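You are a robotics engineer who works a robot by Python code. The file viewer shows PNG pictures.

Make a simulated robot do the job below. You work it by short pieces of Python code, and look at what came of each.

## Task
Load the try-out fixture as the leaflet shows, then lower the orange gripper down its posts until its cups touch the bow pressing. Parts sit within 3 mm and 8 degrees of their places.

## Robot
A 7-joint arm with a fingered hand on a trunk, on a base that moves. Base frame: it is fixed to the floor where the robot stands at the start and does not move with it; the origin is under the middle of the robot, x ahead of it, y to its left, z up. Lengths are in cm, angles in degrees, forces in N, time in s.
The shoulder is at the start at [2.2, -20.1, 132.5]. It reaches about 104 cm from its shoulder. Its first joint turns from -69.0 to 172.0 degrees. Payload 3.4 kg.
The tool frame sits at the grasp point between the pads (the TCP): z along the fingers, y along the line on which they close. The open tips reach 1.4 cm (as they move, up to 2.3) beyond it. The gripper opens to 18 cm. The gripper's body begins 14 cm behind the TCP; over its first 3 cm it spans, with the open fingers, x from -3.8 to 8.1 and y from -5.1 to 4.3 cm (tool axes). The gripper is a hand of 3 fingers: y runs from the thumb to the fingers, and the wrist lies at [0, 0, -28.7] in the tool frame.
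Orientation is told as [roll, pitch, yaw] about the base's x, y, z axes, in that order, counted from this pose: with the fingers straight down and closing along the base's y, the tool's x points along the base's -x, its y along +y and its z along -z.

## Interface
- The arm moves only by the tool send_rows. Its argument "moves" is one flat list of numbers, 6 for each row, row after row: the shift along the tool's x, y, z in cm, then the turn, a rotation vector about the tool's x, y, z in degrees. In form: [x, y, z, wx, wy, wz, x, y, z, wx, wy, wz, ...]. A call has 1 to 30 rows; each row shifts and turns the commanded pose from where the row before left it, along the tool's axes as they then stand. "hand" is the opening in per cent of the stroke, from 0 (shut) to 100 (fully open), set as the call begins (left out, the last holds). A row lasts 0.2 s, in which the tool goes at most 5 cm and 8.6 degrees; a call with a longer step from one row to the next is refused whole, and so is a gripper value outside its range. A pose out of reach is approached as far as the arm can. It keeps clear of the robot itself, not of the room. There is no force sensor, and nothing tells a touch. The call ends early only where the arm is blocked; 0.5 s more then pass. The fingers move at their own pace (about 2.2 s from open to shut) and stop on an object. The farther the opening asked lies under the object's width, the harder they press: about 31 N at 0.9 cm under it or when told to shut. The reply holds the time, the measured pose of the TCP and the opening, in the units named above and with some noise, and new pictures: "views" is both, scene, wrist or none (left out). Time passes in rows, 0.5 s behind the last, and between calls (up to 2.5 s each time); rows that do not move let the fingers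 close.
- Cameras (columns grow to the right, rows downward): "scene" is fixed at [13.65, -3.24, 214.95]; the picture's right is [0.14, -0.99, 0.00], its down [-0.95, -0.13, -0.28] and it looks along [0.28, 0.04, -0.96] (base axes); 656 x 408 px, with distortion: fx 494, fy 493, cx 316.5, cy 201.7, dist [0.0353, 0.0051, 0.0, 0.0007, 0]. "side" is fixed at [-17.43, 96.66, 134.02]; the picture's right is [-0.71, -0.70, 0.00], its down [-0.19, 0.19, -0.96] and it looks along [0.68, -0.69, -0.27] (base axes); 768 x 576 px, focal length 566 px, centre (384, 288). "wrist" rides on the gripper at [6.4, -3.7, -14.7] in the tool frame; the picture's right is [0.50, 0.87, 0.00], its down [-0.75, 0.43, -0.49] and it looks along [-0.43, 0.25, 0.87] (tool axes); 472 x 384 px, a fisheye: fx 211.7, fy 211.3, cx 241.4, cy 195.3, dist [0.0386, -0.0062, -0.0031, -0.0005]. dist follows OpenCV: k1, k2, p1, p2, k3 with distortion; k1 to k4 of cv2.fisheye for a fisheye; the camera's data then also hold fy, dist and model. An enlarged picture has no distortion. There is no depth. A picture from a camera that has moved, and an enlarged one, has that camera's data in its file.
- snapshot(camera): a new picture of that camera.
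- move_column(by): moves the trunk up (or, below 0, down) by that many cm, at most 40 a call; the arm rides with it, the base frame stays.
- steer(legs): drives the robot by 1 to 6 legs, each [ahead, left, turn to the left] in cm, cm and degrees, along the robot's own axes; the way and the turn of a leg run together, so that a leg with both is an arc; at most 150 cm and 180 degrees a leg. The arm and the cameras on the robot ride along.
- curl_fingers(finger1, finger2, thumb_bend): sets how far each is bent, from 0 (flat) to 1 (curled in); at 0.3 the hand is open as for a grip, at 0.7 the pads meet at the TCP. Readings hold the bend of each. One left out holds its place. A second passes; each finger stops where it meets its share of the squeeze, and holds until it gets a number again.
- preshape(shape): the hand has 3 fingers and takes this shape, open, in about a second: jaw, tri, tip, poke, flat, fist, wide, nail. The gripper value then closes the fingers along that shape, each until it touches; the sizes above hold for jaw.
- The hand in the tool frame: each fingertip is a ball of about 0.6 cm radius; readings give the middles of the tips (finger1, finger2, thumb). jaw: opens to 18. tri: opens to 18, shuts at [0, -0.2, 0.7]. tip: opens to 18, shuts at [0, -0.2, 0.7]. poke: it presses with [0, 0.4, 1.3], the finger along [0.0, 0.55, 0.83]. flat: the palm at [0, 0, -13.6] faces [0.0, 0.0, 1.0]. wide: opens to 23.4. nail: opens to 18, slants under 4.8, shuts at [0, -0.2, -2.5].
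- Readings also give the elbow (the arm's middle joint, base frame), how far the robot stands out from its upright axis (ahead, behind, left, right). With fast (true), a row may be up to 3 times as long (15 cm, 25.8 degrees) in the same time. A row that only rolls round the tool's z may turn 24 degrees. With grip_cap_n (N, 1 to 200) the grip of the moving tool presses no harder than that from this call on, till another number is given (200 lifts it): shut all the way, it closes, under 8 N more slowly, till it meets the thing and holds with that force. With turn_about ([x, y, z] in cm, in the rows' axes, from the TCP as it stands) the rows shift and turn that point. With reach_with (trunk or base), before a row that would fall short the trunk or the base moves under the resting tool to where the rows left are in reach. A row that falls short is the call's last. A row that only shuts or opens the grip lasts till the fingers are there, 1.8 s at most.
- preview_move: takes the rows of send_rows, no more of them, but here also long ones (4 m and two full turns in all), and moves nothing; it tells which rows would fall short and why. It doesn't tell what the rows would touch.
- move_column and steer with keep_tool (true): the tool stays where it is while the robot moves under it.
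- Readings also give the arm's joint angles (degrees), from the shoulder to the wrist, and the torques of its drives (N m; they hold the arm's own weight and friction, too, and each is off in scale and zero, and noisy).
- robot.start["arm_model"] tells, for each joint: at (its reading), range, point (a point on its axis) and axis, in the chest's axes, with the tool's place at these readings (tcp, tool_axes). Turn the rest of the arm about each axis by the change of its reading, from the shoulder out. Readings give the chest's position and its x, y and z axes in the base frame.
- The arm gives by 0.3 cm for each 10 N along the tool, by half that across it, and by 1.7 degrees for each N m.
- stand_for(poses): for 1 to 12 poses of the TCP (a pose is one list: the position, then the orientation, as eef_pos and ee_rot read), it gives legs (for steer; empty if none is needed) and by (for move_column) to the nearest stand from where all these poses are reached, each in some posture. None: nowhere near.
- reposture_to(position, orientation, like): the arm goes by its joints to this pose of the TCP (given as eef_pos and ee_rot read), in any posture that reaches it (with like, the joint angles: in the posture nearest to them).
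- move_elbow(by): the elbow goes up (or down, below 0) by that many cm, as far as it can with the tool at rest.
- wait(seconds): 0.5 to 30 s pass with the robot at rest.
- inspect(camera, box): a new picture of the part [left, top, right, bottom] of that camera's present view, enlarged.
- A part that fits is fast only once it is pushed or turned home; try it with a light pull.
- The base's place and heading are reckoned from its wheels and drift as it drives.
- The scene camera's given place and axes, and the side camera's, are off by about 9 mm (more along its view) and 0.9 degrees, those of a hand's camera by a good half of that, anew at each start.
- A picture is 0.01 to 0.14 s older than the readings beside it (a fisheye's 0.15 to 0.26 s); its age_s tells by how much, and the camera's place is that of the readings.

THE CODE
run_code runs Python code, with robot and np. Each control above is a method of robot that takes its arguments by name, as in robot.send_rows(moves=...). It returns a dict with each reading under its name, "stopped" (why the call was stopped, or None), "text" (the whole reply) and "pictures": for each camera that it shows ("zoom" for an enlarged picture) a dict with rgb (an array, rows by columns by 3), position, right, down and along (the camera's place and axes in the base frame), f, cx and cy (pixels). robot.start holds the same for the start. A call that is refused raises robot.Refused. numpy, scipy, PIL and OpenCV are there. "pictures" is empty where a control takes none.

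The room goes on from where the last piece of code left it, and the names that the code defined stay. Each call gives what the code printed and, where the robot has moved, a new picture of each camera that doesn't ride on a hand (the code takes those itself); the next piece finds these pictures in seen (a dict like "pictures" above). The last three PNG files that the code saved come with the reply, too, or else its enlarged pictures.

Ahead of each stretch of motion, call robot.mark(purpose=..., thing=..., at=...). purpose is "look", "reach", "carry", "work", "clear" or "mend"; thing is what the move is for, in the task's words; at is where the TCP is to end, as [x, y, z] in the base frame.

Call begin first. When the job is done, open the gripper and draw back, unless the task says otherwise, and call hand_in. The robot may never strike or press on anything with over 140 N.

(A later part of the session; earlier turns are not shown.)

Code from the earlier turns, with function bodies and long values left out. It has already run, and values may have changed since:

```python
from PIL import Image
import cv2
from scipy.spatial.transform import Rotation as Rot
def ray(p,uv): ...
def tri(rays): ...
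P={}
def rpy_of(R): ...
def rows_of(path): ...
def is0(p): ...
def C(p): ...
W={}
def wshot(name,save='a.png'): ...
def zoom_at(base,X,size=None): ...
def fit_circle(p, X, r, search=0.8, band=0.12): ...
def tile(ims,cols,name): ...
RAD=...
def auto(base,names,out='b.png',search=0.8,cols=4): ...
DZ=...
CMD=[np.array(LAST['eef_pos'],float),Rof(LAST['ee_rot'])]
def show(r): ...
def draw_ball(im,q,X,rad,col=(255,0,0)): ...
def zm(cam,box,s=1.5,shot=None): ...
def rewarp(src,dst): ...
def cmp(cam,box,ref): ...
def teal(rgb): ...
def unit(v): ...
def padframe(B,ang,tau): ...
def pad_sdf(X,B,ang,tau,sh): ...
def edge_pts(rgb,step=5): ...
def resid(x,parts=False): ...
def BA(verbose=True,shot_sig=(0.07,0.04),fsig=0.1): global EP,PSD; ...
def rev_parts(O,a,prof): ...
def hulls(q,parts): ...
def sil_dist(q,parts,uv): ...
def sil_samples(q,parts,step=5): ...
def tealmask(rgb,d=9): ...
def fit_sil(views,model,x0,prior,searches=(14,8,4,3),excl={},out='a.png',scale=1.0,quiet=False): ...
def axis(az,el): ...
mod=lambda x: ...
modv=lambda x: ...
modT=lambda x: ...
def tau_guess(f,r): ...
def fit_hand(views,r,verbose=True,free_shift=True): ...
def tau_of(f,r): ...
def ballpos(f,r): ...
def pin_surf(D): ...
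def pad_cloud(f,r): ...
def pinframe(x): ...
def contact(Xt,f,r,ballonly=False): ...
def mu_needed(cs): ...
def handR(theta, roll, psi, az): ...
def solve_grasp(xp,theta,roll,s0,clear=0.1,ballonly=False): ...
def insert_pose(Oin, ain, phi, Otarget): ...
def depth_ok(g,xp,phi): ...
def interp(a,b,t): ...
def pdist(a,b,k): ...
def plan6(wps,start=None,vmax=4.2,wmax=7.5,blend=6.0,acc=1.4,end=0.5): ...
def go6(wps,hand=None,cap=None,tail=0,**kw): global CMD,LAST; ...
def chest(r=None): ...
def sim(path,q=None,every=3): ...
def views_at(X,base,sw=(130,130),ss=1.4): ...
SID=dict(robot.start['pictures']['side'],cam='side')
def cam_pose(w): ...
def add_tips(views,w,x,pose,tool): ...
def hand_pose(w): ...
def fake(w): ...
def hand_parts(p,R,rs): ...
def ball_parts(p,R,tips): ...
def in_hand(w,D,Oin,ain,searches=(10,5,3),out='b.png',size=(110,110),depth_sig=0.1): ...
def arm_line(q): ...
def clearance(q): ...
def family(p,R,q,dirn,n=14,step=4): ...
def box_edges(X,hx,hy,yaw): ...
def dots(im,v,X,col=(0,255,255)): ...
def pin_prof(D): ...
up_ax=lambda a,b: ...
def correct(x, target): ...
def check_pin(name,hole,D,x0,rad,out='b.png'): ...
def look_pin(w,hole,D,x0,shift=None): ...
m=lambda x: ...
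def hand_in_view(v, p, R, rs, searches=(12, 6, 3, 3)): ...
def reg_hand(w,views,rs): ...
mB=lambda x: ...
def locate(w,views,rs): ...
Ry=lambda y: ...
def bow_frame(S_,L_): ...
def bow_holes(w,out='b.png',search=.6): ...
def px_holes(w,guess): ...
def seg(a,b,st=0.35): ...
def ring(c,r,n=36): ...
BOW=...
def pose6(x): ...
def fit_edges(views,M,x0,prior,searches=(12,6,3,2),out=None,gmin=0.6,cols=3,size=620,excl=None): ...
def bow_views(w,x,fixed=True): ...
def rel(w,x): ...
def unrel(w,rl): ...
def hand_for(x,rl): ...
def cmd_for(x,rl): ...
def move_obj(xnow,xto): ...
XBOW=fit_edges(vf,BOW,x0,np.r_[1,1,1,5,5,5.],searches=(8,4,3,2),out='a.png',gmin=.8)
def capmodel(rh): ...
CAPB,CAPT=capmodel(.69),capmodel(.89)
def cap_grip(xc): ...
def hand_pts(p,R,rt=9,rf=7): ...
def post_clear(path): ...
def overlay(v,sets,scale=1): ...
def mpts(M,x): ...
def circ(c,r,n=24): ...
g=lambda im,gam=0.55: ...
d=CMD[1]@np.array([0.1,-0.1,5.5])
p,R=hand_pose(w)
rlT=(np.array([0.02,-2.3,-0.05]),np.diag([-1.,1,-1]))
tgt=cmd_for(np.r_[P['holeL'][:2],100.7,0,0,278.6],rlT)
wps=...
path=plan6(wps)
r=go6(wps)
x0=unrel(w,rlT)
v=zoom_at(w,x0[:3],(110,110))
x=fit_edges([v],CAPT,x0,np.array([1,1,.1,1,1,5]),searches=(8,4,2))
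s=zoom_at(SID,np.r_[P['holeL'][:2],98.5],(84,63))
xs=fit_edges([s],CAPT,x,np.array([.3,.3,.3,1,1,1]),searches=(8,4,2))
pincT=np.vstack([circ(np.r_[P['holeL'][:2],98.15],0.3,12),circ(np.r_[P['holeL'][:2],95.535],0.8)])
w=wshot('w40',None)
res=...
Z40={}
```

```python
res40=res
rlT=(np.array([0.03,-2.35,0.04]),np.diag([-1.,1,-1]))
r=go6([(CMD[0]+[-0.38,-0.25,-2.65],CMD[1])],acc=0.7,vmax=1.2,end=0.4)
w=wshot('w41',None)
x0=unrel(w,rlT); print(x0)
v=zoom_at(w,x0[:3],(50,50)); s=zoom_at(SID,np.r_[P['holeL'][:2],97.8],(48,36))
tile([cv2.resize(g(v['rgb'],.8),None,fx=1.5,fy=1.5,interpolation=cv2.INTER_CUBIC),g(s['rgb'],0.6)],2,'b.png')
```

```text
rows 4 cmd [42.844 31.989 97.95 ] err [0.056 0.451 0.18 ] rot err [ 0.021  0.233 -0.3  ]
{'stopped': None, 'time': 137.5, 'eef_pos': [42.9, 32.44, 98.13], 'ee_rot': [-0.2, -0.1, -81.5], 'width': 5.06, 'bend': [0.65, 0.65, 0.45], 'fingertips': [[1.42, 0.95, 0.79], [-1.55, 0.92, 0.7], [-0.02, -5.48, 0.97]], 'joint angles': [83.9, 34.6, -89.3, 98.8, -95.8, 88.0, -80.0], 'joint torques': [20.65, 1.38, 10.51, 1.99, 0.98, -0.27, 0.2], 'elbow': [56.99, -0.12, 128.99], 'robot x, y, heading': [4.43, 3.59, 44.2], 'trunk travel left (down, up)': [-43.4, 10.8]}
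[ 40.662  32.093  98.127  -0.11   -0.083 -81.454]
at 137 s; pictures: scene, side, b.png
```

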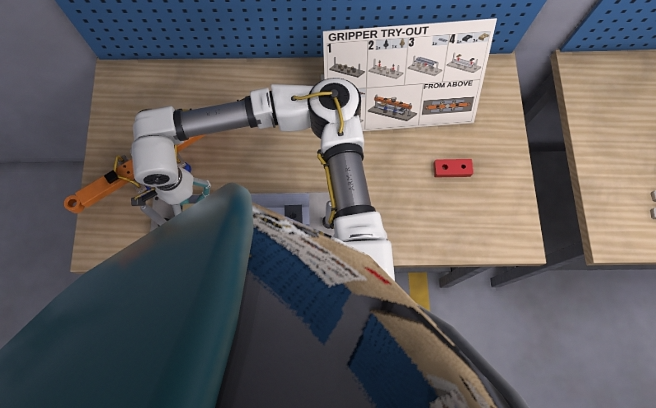

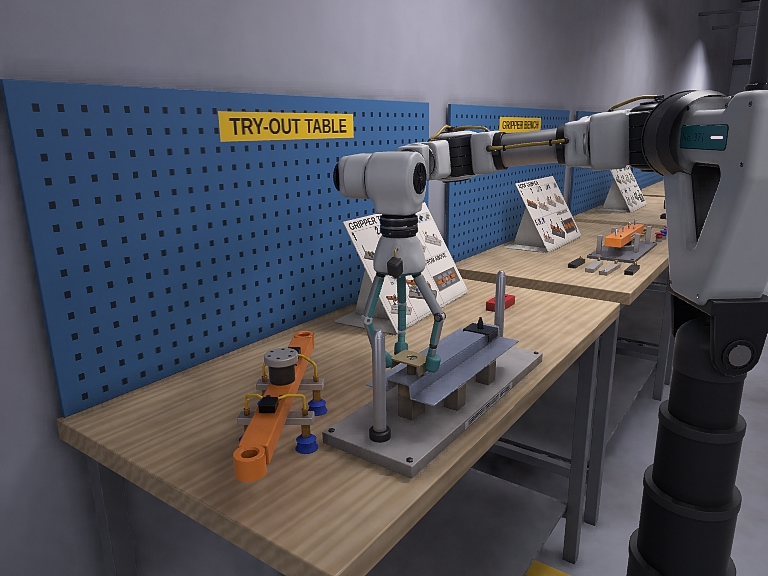

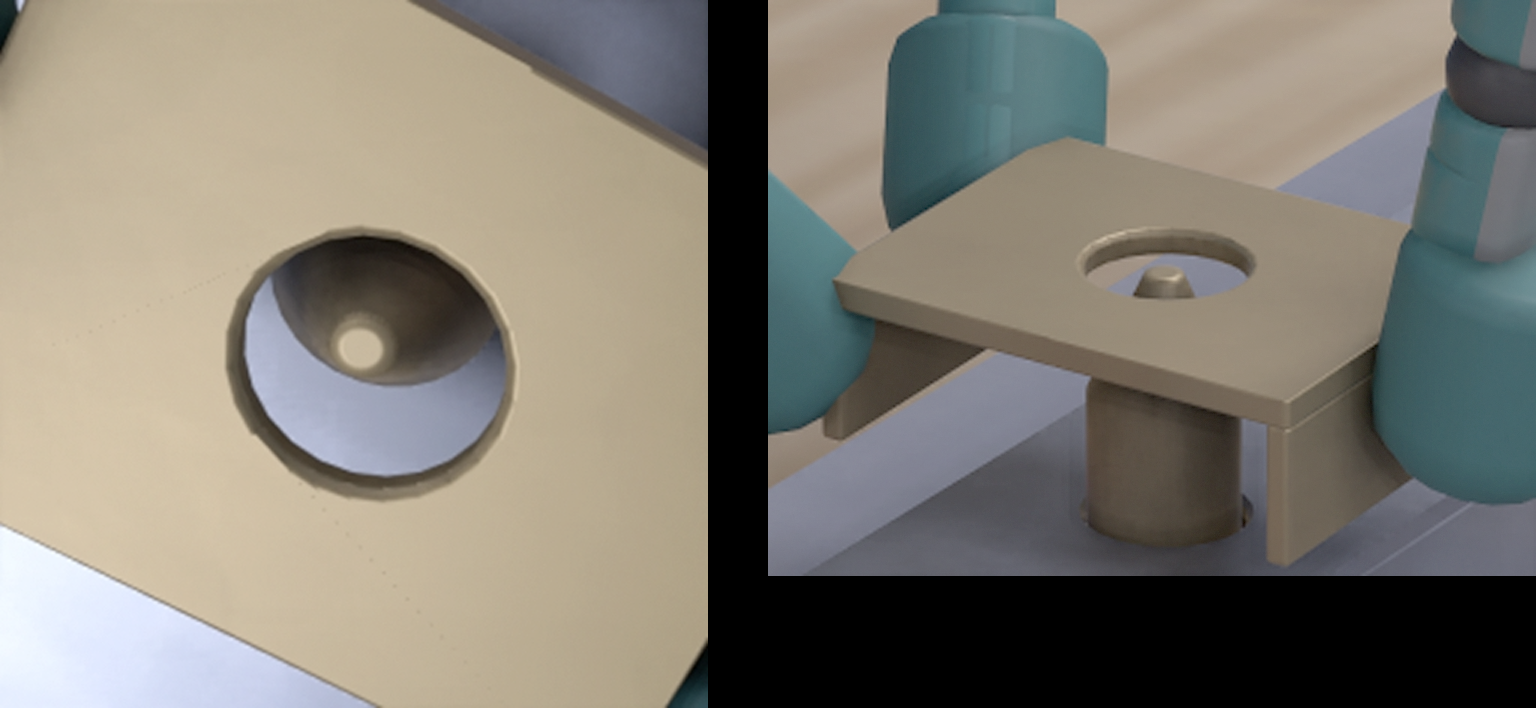

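```python
Hc,e1=tri([ray(C(v),np.array([372.5,363.5])/1.5),ray(C(s),(1166.5-768,263))])
Tc,e2=tri([ray(C(v),np.array([360,348])/1.5),ray(C(s),(1164-768,273))])
print(Hc,e1,Tc,e2,Tc-Hc)
res41=auto(w,['postL','boltFL','boltNL'],out='a.png')
d=np.r_[(Tc-Hc)[:2],0]*0.9; assert np.linalg.norm(d)<0.3
dz=-(Hc[2]-95.87)
r=go6([(CMD[0]+d+[0,0,-0.4],CMD[1],0.3),(CMD[0]+d+[0,0,dz],CMD[1])],acc=0.4,vmax=0.6,end=0.3)
w=wshot('w42',None)
x0=unrel(w,rlT); print(x0)
v=zoom_at(w,x0[:3],(100,100))
s=zoom_at(SID,np.r_[P['holeL'][:2],96.0],(84,63))
xs=fit_edges([s],CAPT,np.r_[P['holeL'][:2],95.9,0,0,-81.4],np.array([.03,.03,.3,1,1,1]),searches=(8,4,2)); print('side',xs)
tile([g(s['rgb'],0.6),overlay(v,[(mpts(CAPT,x0),(255,0,0))],1.3)],2,'b.png')
```

```text
[40.659 32.23  98.301] [0.036596950216505476, 0.03659695021649626] [40.579 32.284 98.243] [0.08779772121390227, 0.08779772121392135] [-0.08   0.053 -0.058]
postL d [-0.299 -0.077] r 0.437 e 0.008
boltFL d [-0.249 -0.079] r 0.520 e 0.017
boltNL d [-0.153 -0.062] r 0.525 e 0.020
rows 6 cmd [42.772 32.037 95.519] err [0.108 0.503 0.301] rot err [ 0.006  0.331 -0.301]
{'stopped': None, 'time': 138.9, 'eef_pos': [42.88, 32.54, 95.82], 'ee_rot': [-0.3, -0.1, -81.5], 'width': 5.08, 'bend': [0.65, 0.65, 0.45], 'fingertips': [[1.66, 0.9, 0.75], [-1.55, 0.92, 0.7], [-0.02, -5.48, 0.97]], 'joint angles': [82.0, 34.3, -90.3, 98.2, -97.6, 86.2, -80.0], 'joint torques': [19.39, 1.01, 9.52, 2.33, 1.4, 0.0, 0.09], 'elbow': [56.86, 0.14, 127.51], 'robot x, y, heading': [4.43, 3.59, 44.2], 'trunk travel left (down, up)': [-43.4, 10.8]}
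[ 40.646  32.331  95.76   -0.318  -0.153 -81.61 ]
[('side', 102, 0.03)]
side [ 40.647  32.215  95.909   0.675  -0.636 -80.277]
at 139 s; pictures: scene, side, a.png, b.png
```

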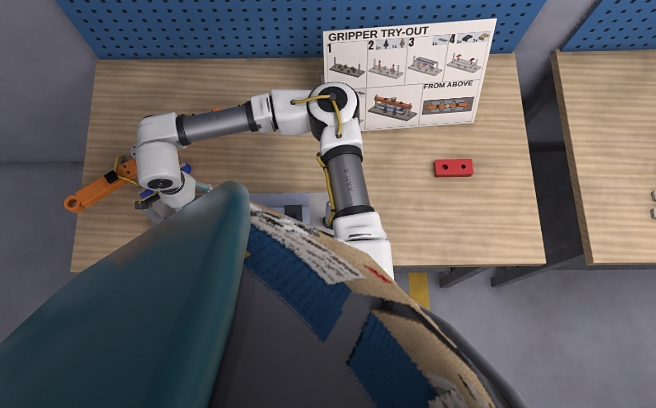

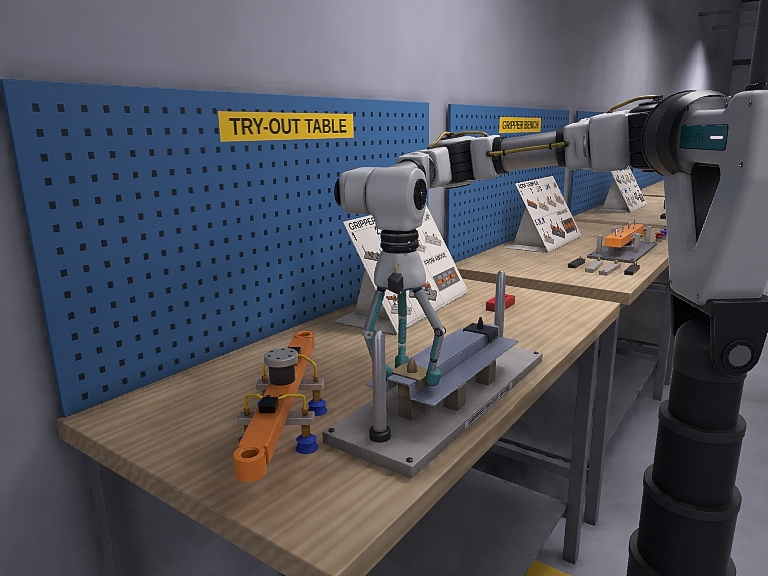

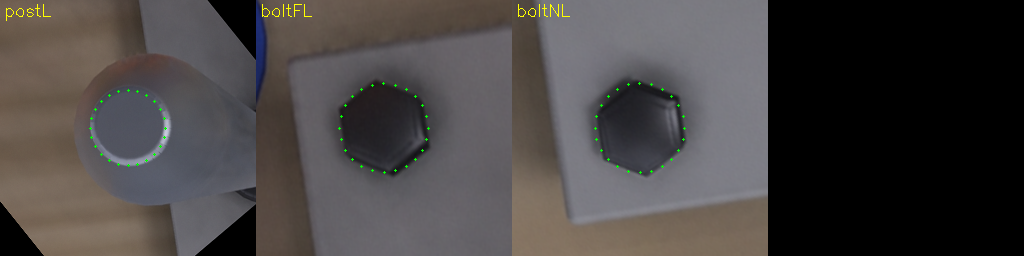

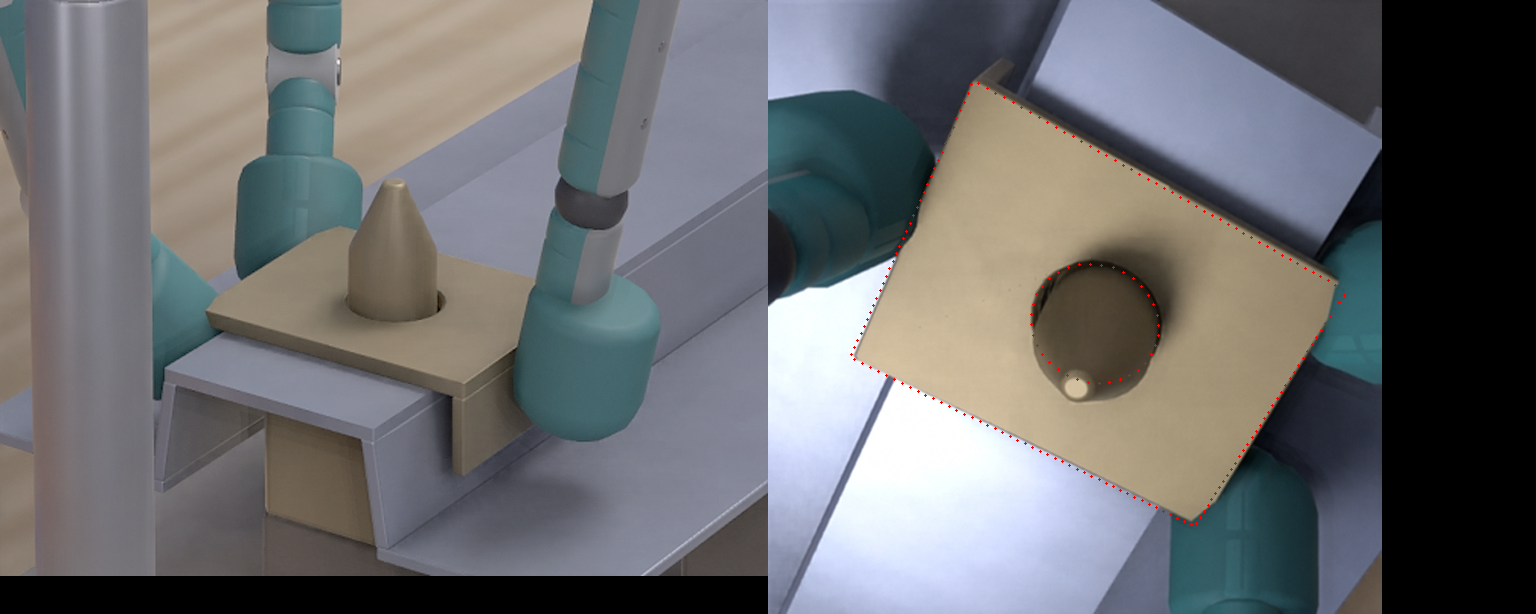

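```python
robot.mark(purpose='clear',thing='tan clamp',at=[43.3,32.1,101.5])
r=robot.curl_fingers(finger1=0.65,finger2=0.65,thumb_bend=0.415); LAST=r; show(r)
s=zoom_at(SID,np.r_[P['holeL'][:2],96.0],(84,63))
xs=fit_edges([s],CAPT,np.r_[P['holeL'][:2],95.9,0,0,-81.4],np.array([.03,.03,.3,1,1,1]),searches=(8,4,2)); print('side',xs)
FC=np.mean([P['f%d'%i] for i in range(1,7)],0); print(FC,(P['ringA']+P['ringB'])/2)
dAB=P['ringB']-P['ringA']; ayaw=np.degrees(np.arctan2(dAB[1],dAB[0])); dLR=P['postR']-P['postL']; pyaw=np.degrees(np.arctan2(dLR[1],dLR[0])); print(ayaw,np.linalg.norm(dAB),pyaw,np.linalg.norm(dLR))
s2=zoom_at(SID,np.r_[FC[:2],95.0],(128,96))
tile([g(s['rgb'],0.6),overlay(dict(s2,rgb=g(s2['rgb'],.6)),[(circ(np.r_[FC[:2],99.4],2.7,40),(255,0,0)),(circ(np.r_[FC[:2],98.4],2.7,40),(0,255,0)),(circ(np.r_[FC[:2],94.8],2.1,40),(0,255,255))])],2,'b.png')
print([j['range'] for j in robot.start['arm_model']['joints']] if 'joints' in robot.start['arm_model'] else robot.start['arm_model'])
```

```text
{'stopped': None, 'time': 139.8, 'eef_pos': [42.93, 32.53, 95.76], 'ee_rot': [-0.2, -0.2, -81.5], 'width': 6.06, 'bend': [0.65, 0.65, 0.41], 'fingertips': [[1.55, 0.87, 0.71], [-1.62, 0.89, 0.66], [0.03, -6.45, 0.85]], 'joint angles': [82.0, 34.3, -90.3, 98.2, -97.7, 86.2, -80.1], 'joint torques': [20.18, -0.28, 10.23, 3.08, 1.89, -0.28, 0.15], 'elbow': [56.86, 0.14, 127.51], 'robot x, y, heading': [4.43, 3.59, 44.2], 'trunk travel left (down, up)': [-43.4, 10.8]}
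[('side', 123, 0.03)]
side [ 40.649  32.217  95.847   0.301   0.142 -83.389]
[55.386 47.53  99.558] [55.363 47.549 94.838]
-47.267499505546155 42.968277310213296 -81.47147187060506 42.963744189215795
{'at': [51.14, 118.38, -34.32, 115.39, -65.65, 99.51, 97.82], 'range': [[-66.0, 170.0], [-23.0, 147.0], [-147.0, 147.0], [2.0, 144.0], [-164.0, 164.0], [-115.0, 115.0], [-172.0, 172.0]], 'point': [[1.93, -11.8, 0.13], [1.93, -19.29, 0.17], [-2.34, -29.43, 3.68], [-9.41, -53.93, 12.92], [1.85, -55.3, 16.21], [24.51, -45.44, 20.27], [24.56, -45.5, 14.77]], 'axis': [[0.0, -1.0, 0.006], [-0.6271, -0.0047, -0.7789], [-0.3703, -0.878, 0.3034], [-0.2124, 0.398, 0.8925], [0.9757, 0.1362, 0.1715], [-0.1361, 0.9906, -0.0122], [0.008, -0.0112, -0.9999]], 'slides': [False, False, False, False, False, False, False], 'tcp': [24.74, -45.76, -8.45], 'tool_axes': [[-1.0, -0.0002, -0.008], [-0.0001, 0.9999, -0.0112], [0.008, -0.0112, -0.9999]]}
at 140 s; pictures: scene, side, b.png
```

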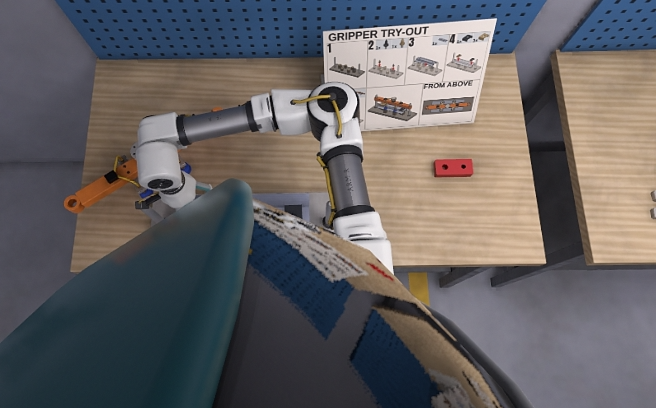

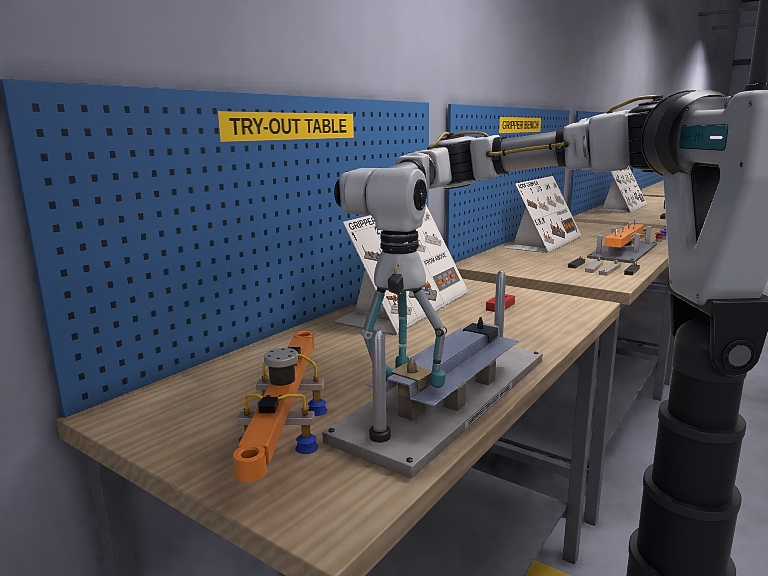

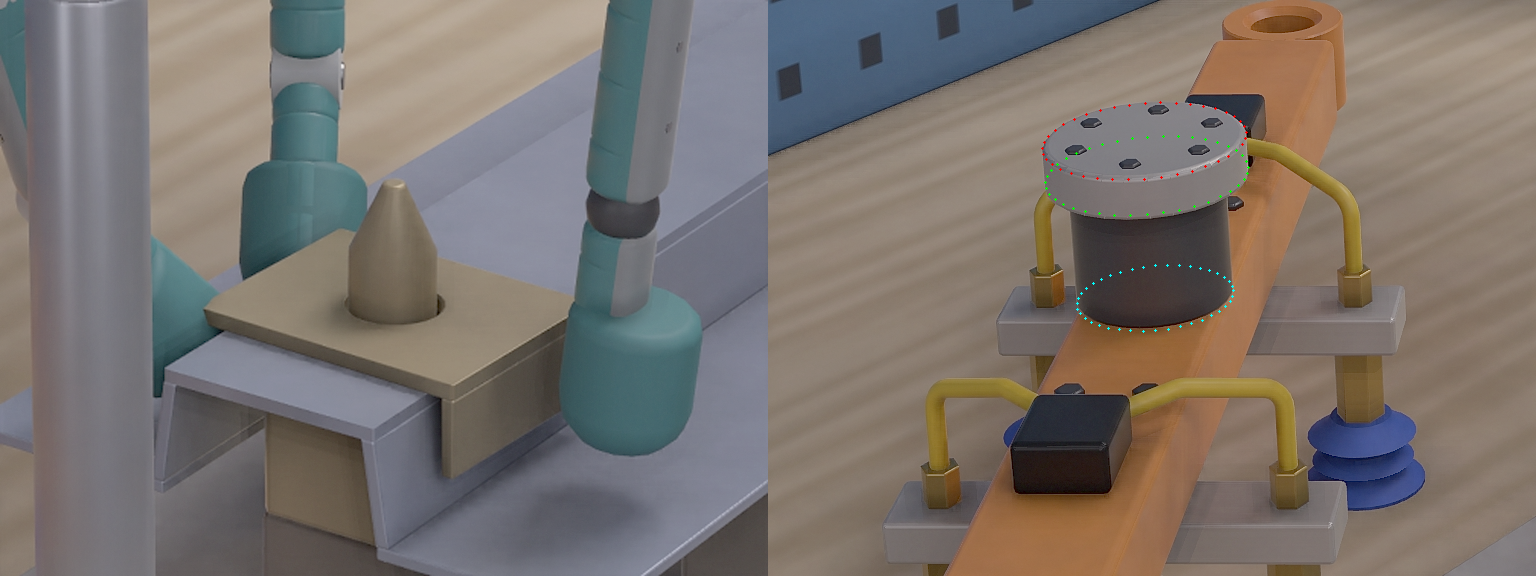

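```python
a=zm('side',[378,262,462,325],1.0); b=zm('scene',[365,78,480,135],1.2)
tile([a['rgb'],b['rgb']],2,'a.png')
yp=ayaw+360-120; ys=pyaw+360-120; print(yp,ys)
MID=(P['postL']+P['postR'])/2; G0=np.r_[FC[:2],98.3]; print(MID)
yv=CMD[1][:,1]
w1=[(CMD[0]+0.35*yv+[0,0,0.5],CMD[1],0.4),(CMD[0]+0.5*yv+[0,0,5.5],CMD[1])]
w2=[(np.array([51.5,36.5,104.5]),Ry(248),6),(G0+[0,0,5.7]-[0.1,0.5,0.15],Ry(yp+0.3))]
full=[tuple(CMD)]+[x[:2] for x in w1+w2]+[(G0,Ry(yp)),(G0+[0,0,16],Ry(yp)),(np.array([52,30,114.3]),Ry(175)),(np.r_[MID[:2],114.3],Ry(ys)),(np.r_[MID[:2],105.5],Ry(ys))]
print(robot.preview_move(moves=rows_of(full))['text'])
print(post_clear(plan6(w2,start=w1[-1])))
```

```text
192.73250049445386 158.52852812939494
[ 42.679  19.855 105.65 ]
every row is in reach
fingertips at the last pose, as now bent (base frame): [[43.8, 18.9, 105.0], [40.9, 20.0, 105.0], [45.2, 26.3, 104.8]]
[np.float64(28.2), np.float64(4.1)]
at 140 s; pictures: scene, side, a.png
```

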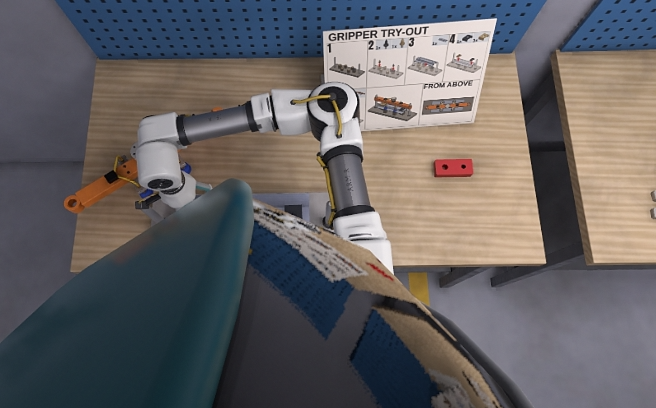

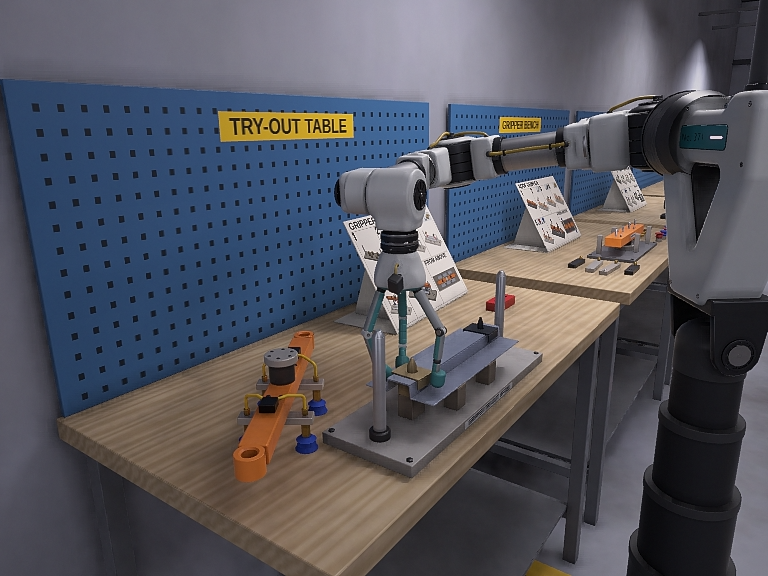

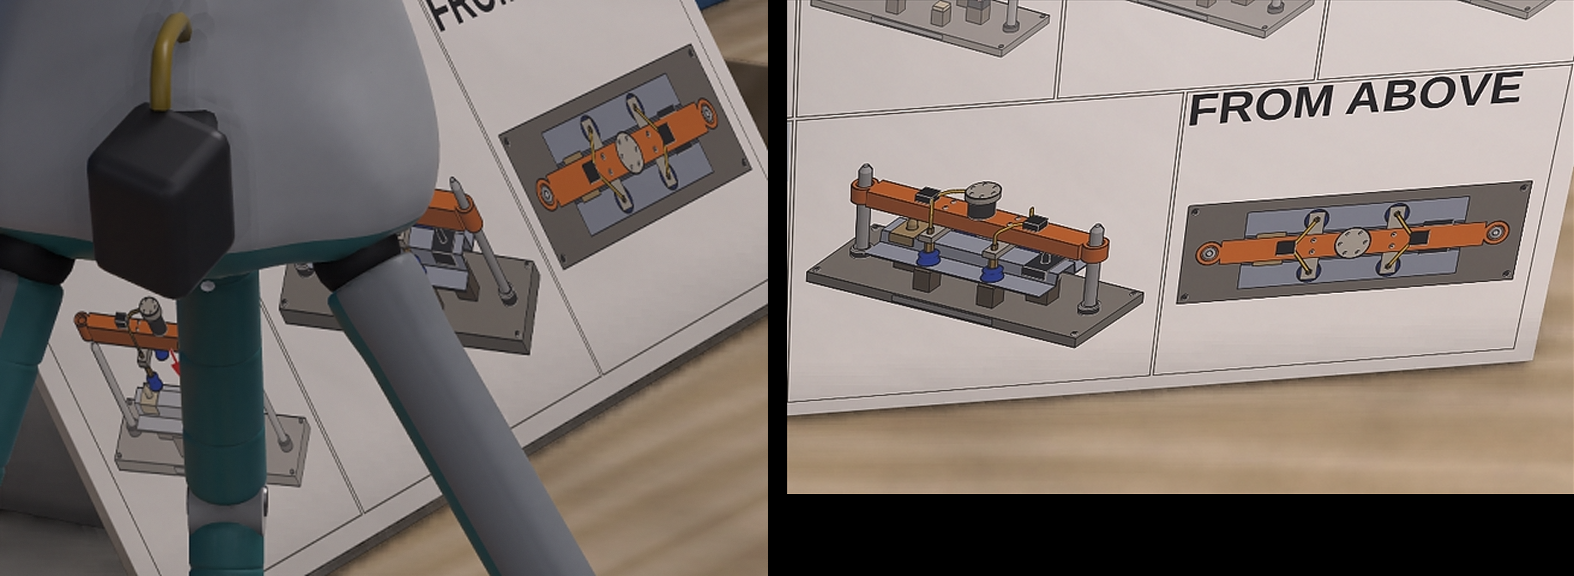

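```python
w2=[(np.array([53,35.5,104.5]),Ry(256),6),(G0+[0,0,5.7]-[0.1,0.5,0.15],Ry(yp+0.3))]
print(post_clear(plan6(w2,start=w1[-1])))
r=go6(w1,acc=0.8,vmax=2.5,end=1.5)
robot.mark(purpose='reach',thing='orange gripper',at=[float(a) for a in G0])
r=go6(w2,hand=46,cap=200)
w=wshot('w43')
res43=auto(w,['ringA','ringB','postL','boltFL','boltNL'],out='b.png',cols=5)
```

```text
[np.float64(28.2), np.float64(5.8)]
rows 5 cmd [ 43.267  32.114 101.019] err [0.053 0.526 0.291] rot err [ 0.021  0.233 -0.3  ]
{'stopped': None, 'time': 141.3, 'eef_pos': [43.32, 32.64, 101.31], 'ee_rot': [-0.2, -0.1, -81.5], 'width': 6.65, 'bend': [0.65, 0.65, 0.41], 'fingertips': [[1.55, 0.87, 0.71], [-1.56, 0.88, 0.7], [0.02, -7.13, 0.71]], 'joint angles': [86.1, 34.8, -87.6, 98.9, -93.5, 90.7, -80.3], 'joint torques': [21.2, 0.34, 10.64, 1.31, 1.11, -0.1, 0.15], 'elbow': [57.13, 0.22, 130.3], 'robot x, y, heading': [4.43, 3.59, 44.2], 'trunk travel left (down, up)': [-43.4, 10.8]}
rows 15 cmd [ 55.286  47.03  103.85 ] err [0.304 0.34  0.11 ] rot err [ 0.42   0.405 -0.134]
{'stopped': None, 'time': 144.7, 'eef_pos': [55.59, 47.37, 103.96], 'ee_rot': [-0.5, -0.3, -167.1], 'width': 8.26, 'bend': [0.52, 0.52, 0.51], 'fingertips': [[4.11, 2.24, 0.73], [-4.05, 2.3, 0.63], [0.0, -4.78, 0.66]], 'joint angles': [88.7, 15.9, -85.7, 51.8, -93.6, 91.7, -23.0], 'joint torques': [25.95, 0.71, 8.94, 1.89, 0.92, -0.27, 0.19], 'elbow': [52.07, 11.52, 131.91], 'robot x, y, heading': [4.43, 3.59, 44.2], 'trunk travel left (down, up)': [-43.4, 10.8]}
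ringA d [0.143 0.467] r 1.300 e 0.009
ringB d [-0.203 -0.043] r 1.266 e 0.011
postL d [0.007 0.43 ] r 0.478 e 0.009
boltFL d [0.093 0.402] r 0.533 e 0.014
boltNL d [0.013 0.616] r 0.497 e 0.012
at 145 s; pictures: scene, side, a.png, b.png
```

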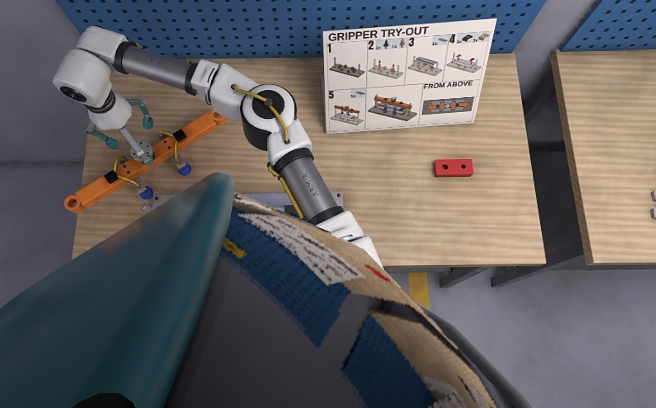

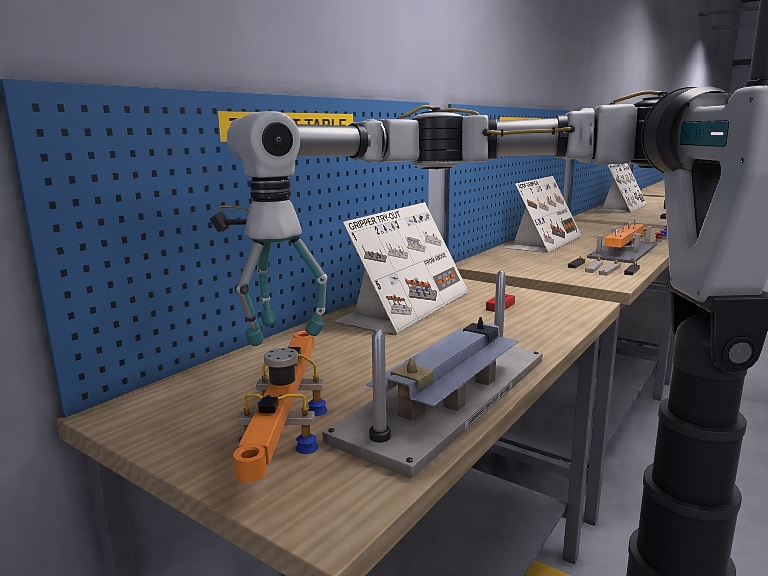

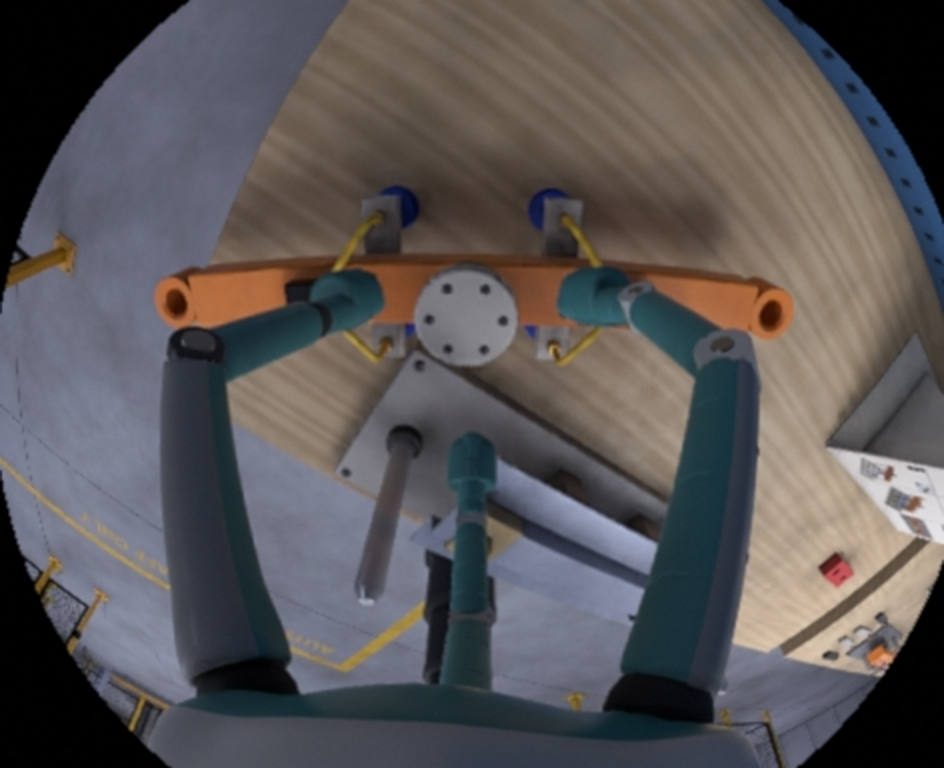

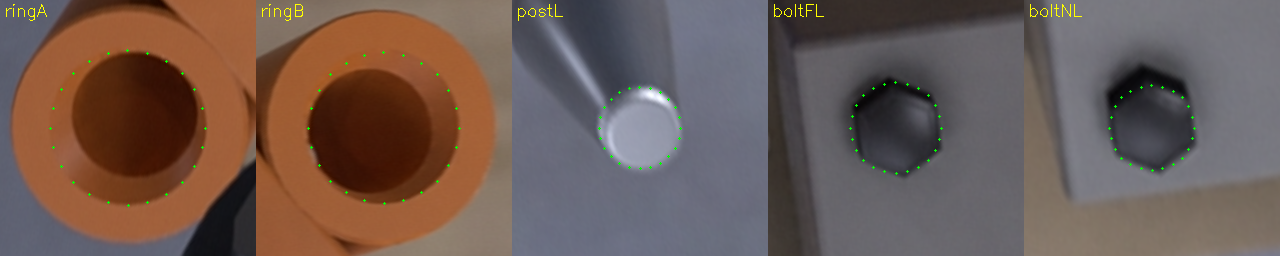

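```python
w=wshot('w44',None); p,R=hand_pose(w); print(p,rpy_of(R))
P['flg']=np.r_[FC[:2],99.39]; RAD['flg']=2.68; DZ['flg']=0
for k in ('ringA','ringB'): RAD[k]=1.3
vf=zoom_at(w,P['flg'],(80,80)); c,rr,e=fit_circle(vf,P['flg'],2.68,0.7); print(c,rr,e,'tool',R.T@(c-p))
res44=auto(w,['ringA','ringB','postL','boltFL','boltNL'],out='a.png',cols=5)
for k in ('ringA','ringB'): print(k,R.T@(res44[k][2]-p))
s=zoom_at(SID,np.r_[FC[:2],101.5],(128,96))
tips=p+np.array(LAST['fingertips'])@R.T
tile([overlay(vf,[(circ(c,rr,40),(255,0,0)),(np.array([P['f%d'%i]+c-P['flg'] for i in range(1,7)]),(0,255,0))],1.2),overlay(s,[(np.vstack([circ(t,0.6,12) for t in tips]),(255,0,0))])],2,'b.png')
```

```text
[ 55.613  47.352 104.212] [  -0.334   -0.204 -167.089]
[55.331 47.702 99.39 ] 2.609993928298484 0.011960428411812003 tool [-0.18  -0.376  4.825]
ringA d [0.14  0.459] r 1.300 e 0.009
ringB d [-0.2   -0.048] r 1.267 e 0.009
postL d [0.005 0.43 ] r 0.475 e 0.009
boltFL d [0.093 0.401] r 0.533 e 0.016
boltNL d [0.007 0.615] r 0.498 e 0.014
ringA [-10.611 -19.249   9.53 ]
ringB [10.312 18.446  9.224]
at 145 s; pictures: a.png, b.png
```

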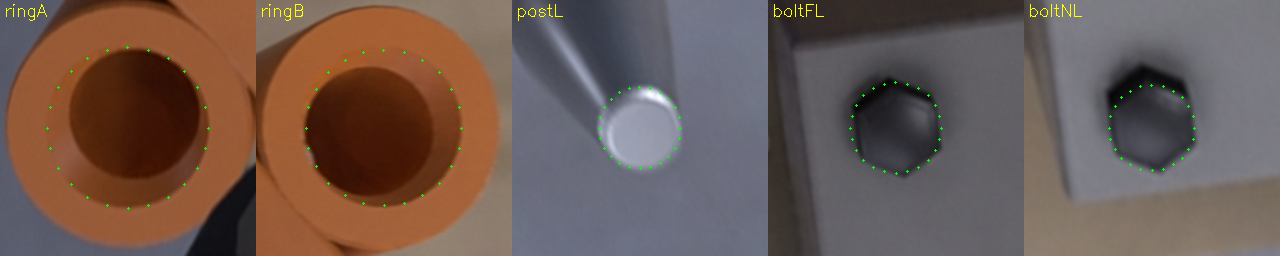

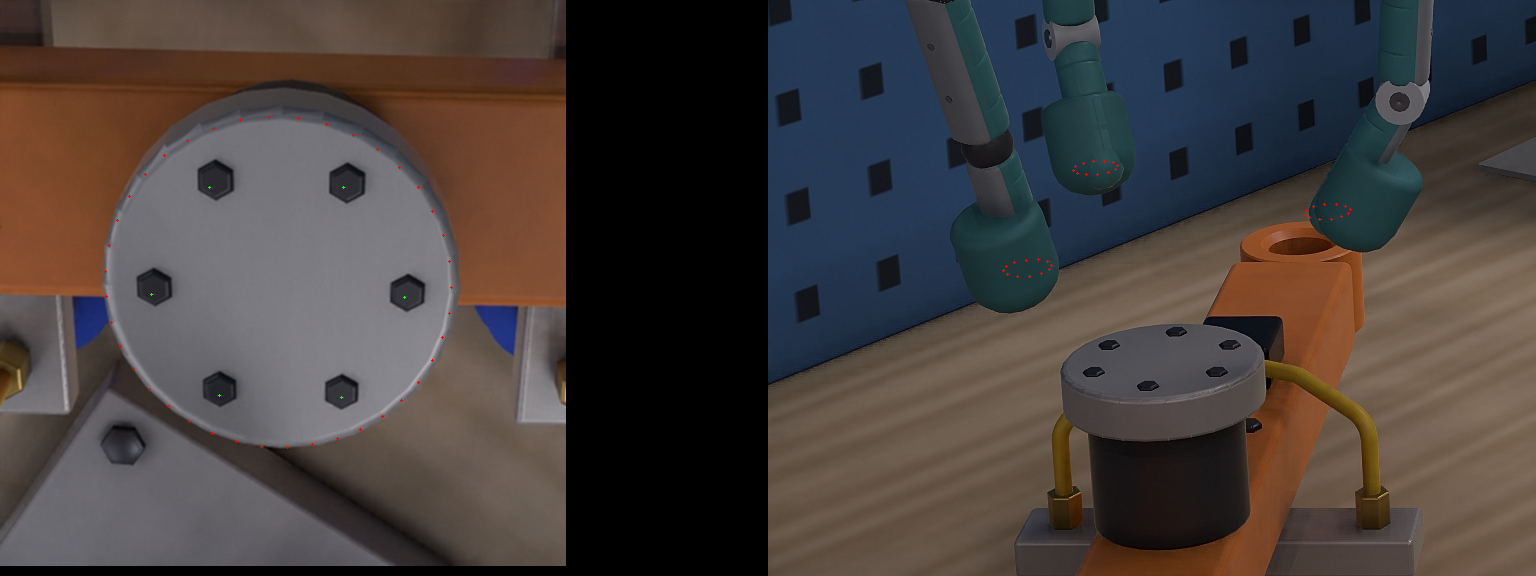

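```python
d=CMD[1]@np.array([-0.12,-0.37,0]); d[2]=0
Rc=Rot.from_rotvec(np.radians([-0.3,-0.3,0])).as_matrix()@CMD[1]
r=go6([(CMD[0]+d+[0,0,-2.5],Rc,1.0),(CMD[0]+d+[0,0,-6.3],Rc)],acc=0.9,vmax=1.8,end=0.4)
w=wshot('w45',None); p,R=hand_pose(w)
vf=zoom_at(w,P['flg'],(100,100)); c,rr,e=fit_circle(vf,P['flg'],2.62,0.7); print(c,rr,e,'tool',R.T@(c-p))
s=zoom_at(SID,np.r_[FC[:2],98.0],(128,96))
tile([overlay(vf,[(circ(c,rr,40),(255,0,0))],1.2),g(s['rgb'],.6)],2,'b.png')
off=(R.T@(c-p))[:2]
if np.linalg.norm(off)<0.3:
    r=robot.send_rows(moves=[0]*6,hand=0); LAST=r; show(r)
    w=wshot('w46'); s=zoom_at(SID,np.r_[FC[:2],98.0],(128,96)); Image.fromarray(g(s['rgb'],.6)).save('c.png')
```

```text
rows 6 cmd [55.085 47.364 97.55 ] err [0.155 0.516 0.39 ] rot err [ 0.15   0.06  -0.133]
{'stopped': None, 'time': 146.2, 'eef_pos': [55.24, 47.88, 97.94], 'ee_rot': [0.2, 0.2, -167.1], 'width': 8.26, 'bend': [0.52, 0.52, 0.51], 'fingertips': [[4.11, 2.24, 0.73], [-4.05, 2.3, 0.63], [0.0, -4.78, 0.66]], 'joint angles': [84.2, 14.3, -87.4, 49.5, -95.7, 87.0, -23.5], 'joint torques': [25.95, 0.72, 8.35, 1.94, 0.91, -0.27, 0.19], 'elbow': [51.29, 12.4, 129.17], 'robot x, y, heading': [4.43, 3.59, 44.2], 'trunk travel left (down, up)': [-43.4, 10.8]}
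[55.264 47.671 99.39 ] 2.5299129054177247 0.01466228090056521 tool [ 0.004  0.096 -1.567]
{'stopped': None, 'time': 148.4, 'eef_pos': [55.27, 47.86, 97.68], 'ee_rot': [0.6, 0.2, -167.2], 'width': 3.9, 'bend': [0.62, 0.62, 0.62], 'fingertips': [[2.0, 1.17, 0.7], [-2.27, 1.33, 0.66], [0.01, -2.11, 0.59]], 'joint angles': [84.2, 14.0, -87.5, 49.0, -95.8, 87.1, -23.6], 'joint torques': [27.77, 0.83, 8.81, 1.78, 1.26, 0.36, 0.08], 'elbow': [51.21, 12.6, 128.94], 'robot x, y, heading': [4.43, 3.59, 44.2], 'trunk travel left (down, up)': [-43.4, 10.8]}
at 148 s; pictures: scene, side, b.png, a.png, c.png
```

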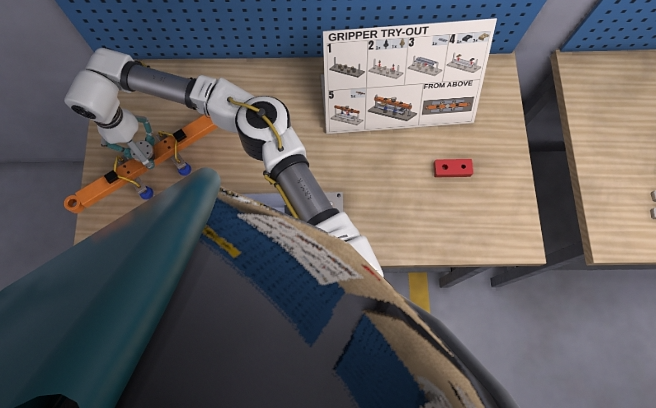

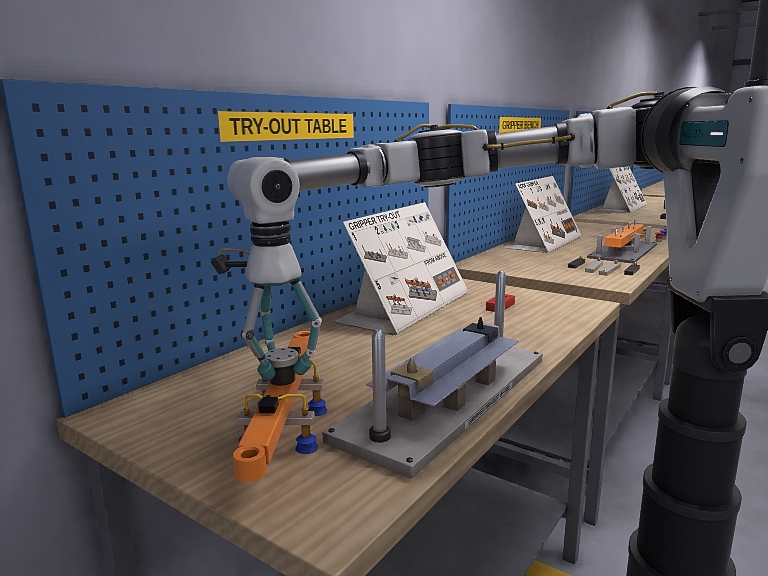

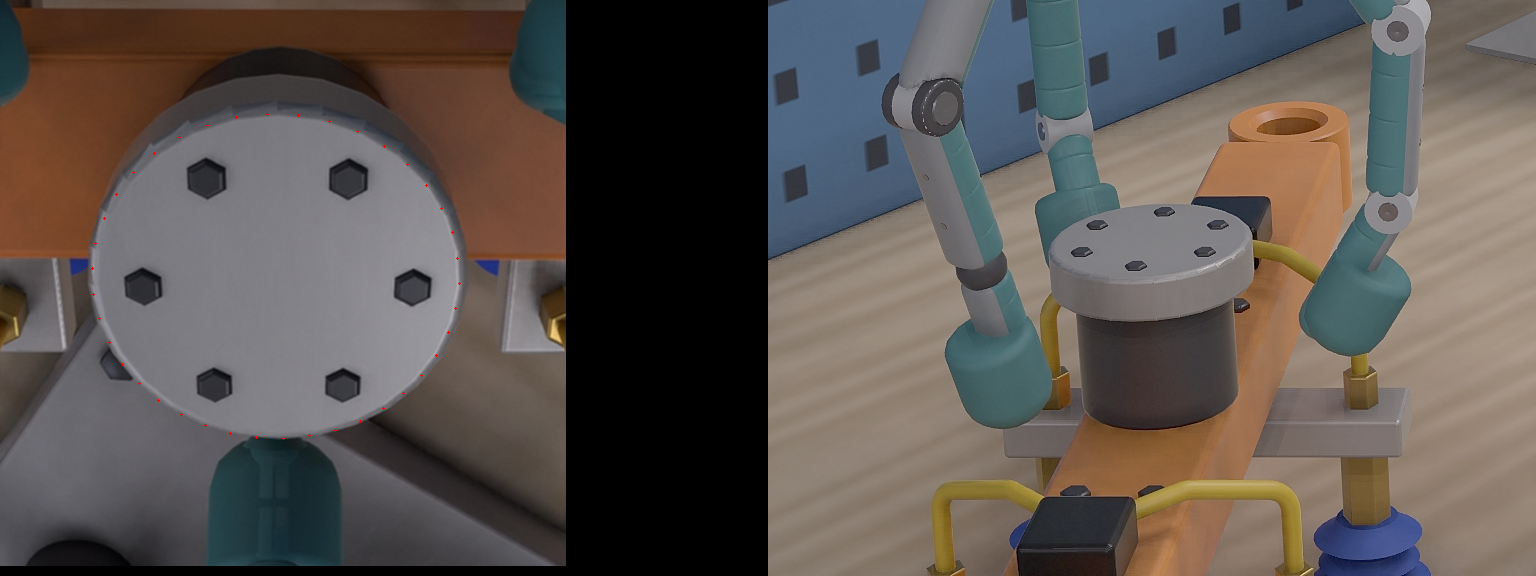

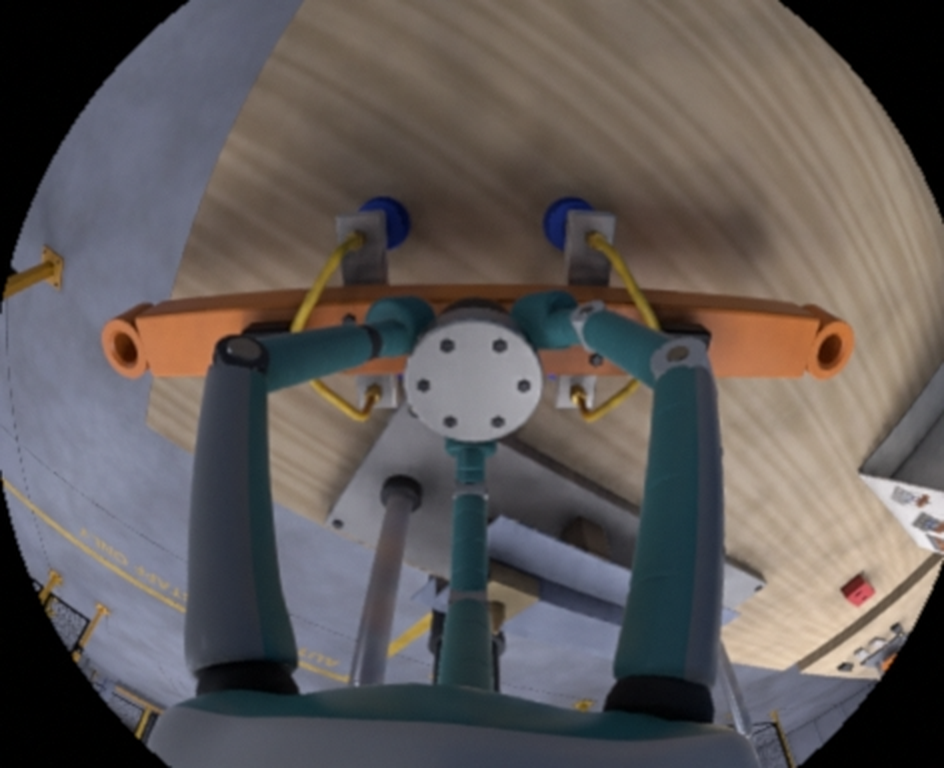

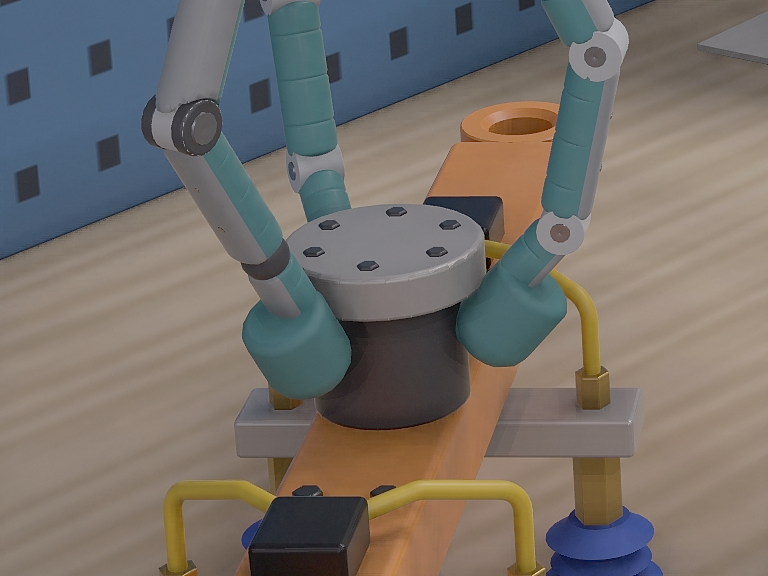

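```python
HL=21.48
def ringM(c,r,n):
    a=np.linspace(0,2*np.pi,n,endpoint=False); return np.c_[np.array(c)+np.c_[r*np.cos(a),r*np.sin(a),0*a],-np.sin(a),np.cos(a),0*a]
OG=np.vstack([ringM([-HL,0,0],1.29,48),ringM([HL,0,0],1.29,48),ringM([0,0,4.54],2.58,60)]+[ringM([1.9*np.cos(a),1.9*np.sin(a),4.66],0.27,10) for a in np.radians(np.arange(0,360,60))])
XO0=np.r_[FC[:2],94.85,0,0,ayaw]
def og_views(w,x):
    p,R=pose6(x); out=[zoom_at(w,p+R@[-HL,0,0],(40,40)),zoom_at(w,p+R@[HL,0,0],(40,40)),zoom_at(w,p+R@[0,0,4.5],(90,90))]
    return out
def og_side(x):
    p,R=pose6(x); return [zoom_at(SID,p+R@[-HL,0,-1],(64,48)),zoom_at(SID,p+R@[HL,0,-1],(64,48)),zoom_at(SID,p+R@[0,0,3.5],(64,48))]
w=W['w46']
xo=fit_edges(og_views(w,XO0),OG,XO0,np.array([1,1,1,2,2,2]),searches=(30,14,6,3,2)); print('wrist',xo,rel(w,xo)); rl46=rel(w,xo)
xs=fit_edges(og_side(XO0),OG,XO0,np.array([.3,.3,.3,1,1,1]),searches=(8,4,2)); print('side',xs)
tq0=LAST['joint torques']
robot.mark(purpose='carry',thing='orange gripper',at=[42.7,19.9,105.0])
r=go6([(CMD[0]+[0,0,3.2],CMD[1])],acc=0.5,vmax=1.0,end=0.4)
w=wshot('w47'); x0=unrel(w,rl46); print(x0)
xo=fit_edges(og_views(w,x0),OG,x0,np.array([1,1,1,2,2,2]),searches=(30,14,6,3,2),out='b.png',size=500); print('wrist',xo,rel(w,xo))
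xs=fit_edges(og_side(xo),OG,xo,np.array([.3,.3,.3,1,1,1]),searches=(14,8,4,2),out='c.png',size=500); print('side',xs)
```

```text
[('wrist', 29, 0.15), ('wrist', 32, 0.35), ('wrist', 70, 0.56)]
wrist [ 55.282  47.625  94.699  -0.539  -0.381 -47.15 ] (array([-0.132,  0.191,  2.946]), array([[ 0.499,  0.867,  0.008],
       [ 0.867, -0.499,  0.001],
       [ 0.005,  0.006, -1.   ]]))
[('side', 27, 0.52), ('side', 86, 0.47), ('side', 60, 0.47)]
side [ 55.253  47.651  94.939   0.162   0.03  -47.197]
rows 5 cmd [ 55.085  47.364 100.75 ] err [0.255 0.456 0.28 ] rot err [ 0.248  0.082 -0.132]
{'stopped': None, 'time': 150.5, 'eef_pos': [55.34, 47.82, 101.03], 'ee_rot': [0.1, 0.2, -167.1], 'width': 3.86, 'bend': [0.62, 0.61, 0.62], 'fingertips': [[2.01, 1.32, 0.69], [-2.22, 1.46, 0.7], [0.02, -2.03, 0.53]], 'joint angles': [86.7, 15.2, -86.7, 51.6, -94.8, 89.5, -22.4], 'joint torques': [35.64, 0.77, 13.43, 2.23, 1.96, -0.11, 0.21], 'elbow': [51.67, 12.14, 130.78], 'robot x, y, heading': [4.43, 3.59, 44.2], 'trunk travel left (down, up)': [-43.4, 10.8]}
[ 55.205  47.452  98.209  -0.328   0.126 -47.027]
[('wrist', 9, 0.46), ('wrist', 3, 0.22), ('wrist', 56, 0.44)]
wrist [ 55.376  47.503  98.229   3.795   1.596 -46.128] (array([0.047, 0.18 , 2.927]), array([[ 0.513,  0.858, -0.041],
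       [ 0.858, -0.51 ,  0.06 ],
       [ 0.031, -0.066, -0.997]]))
[('side', 21, 0.26), ('side', 45, 0.49), ('side', 44, 0.49)]
side [ 57.2    46.042  97.28    1.388   0.846 -47.231]
at 151 s; pictures: scene, side, a.png, b.png, c.png
```

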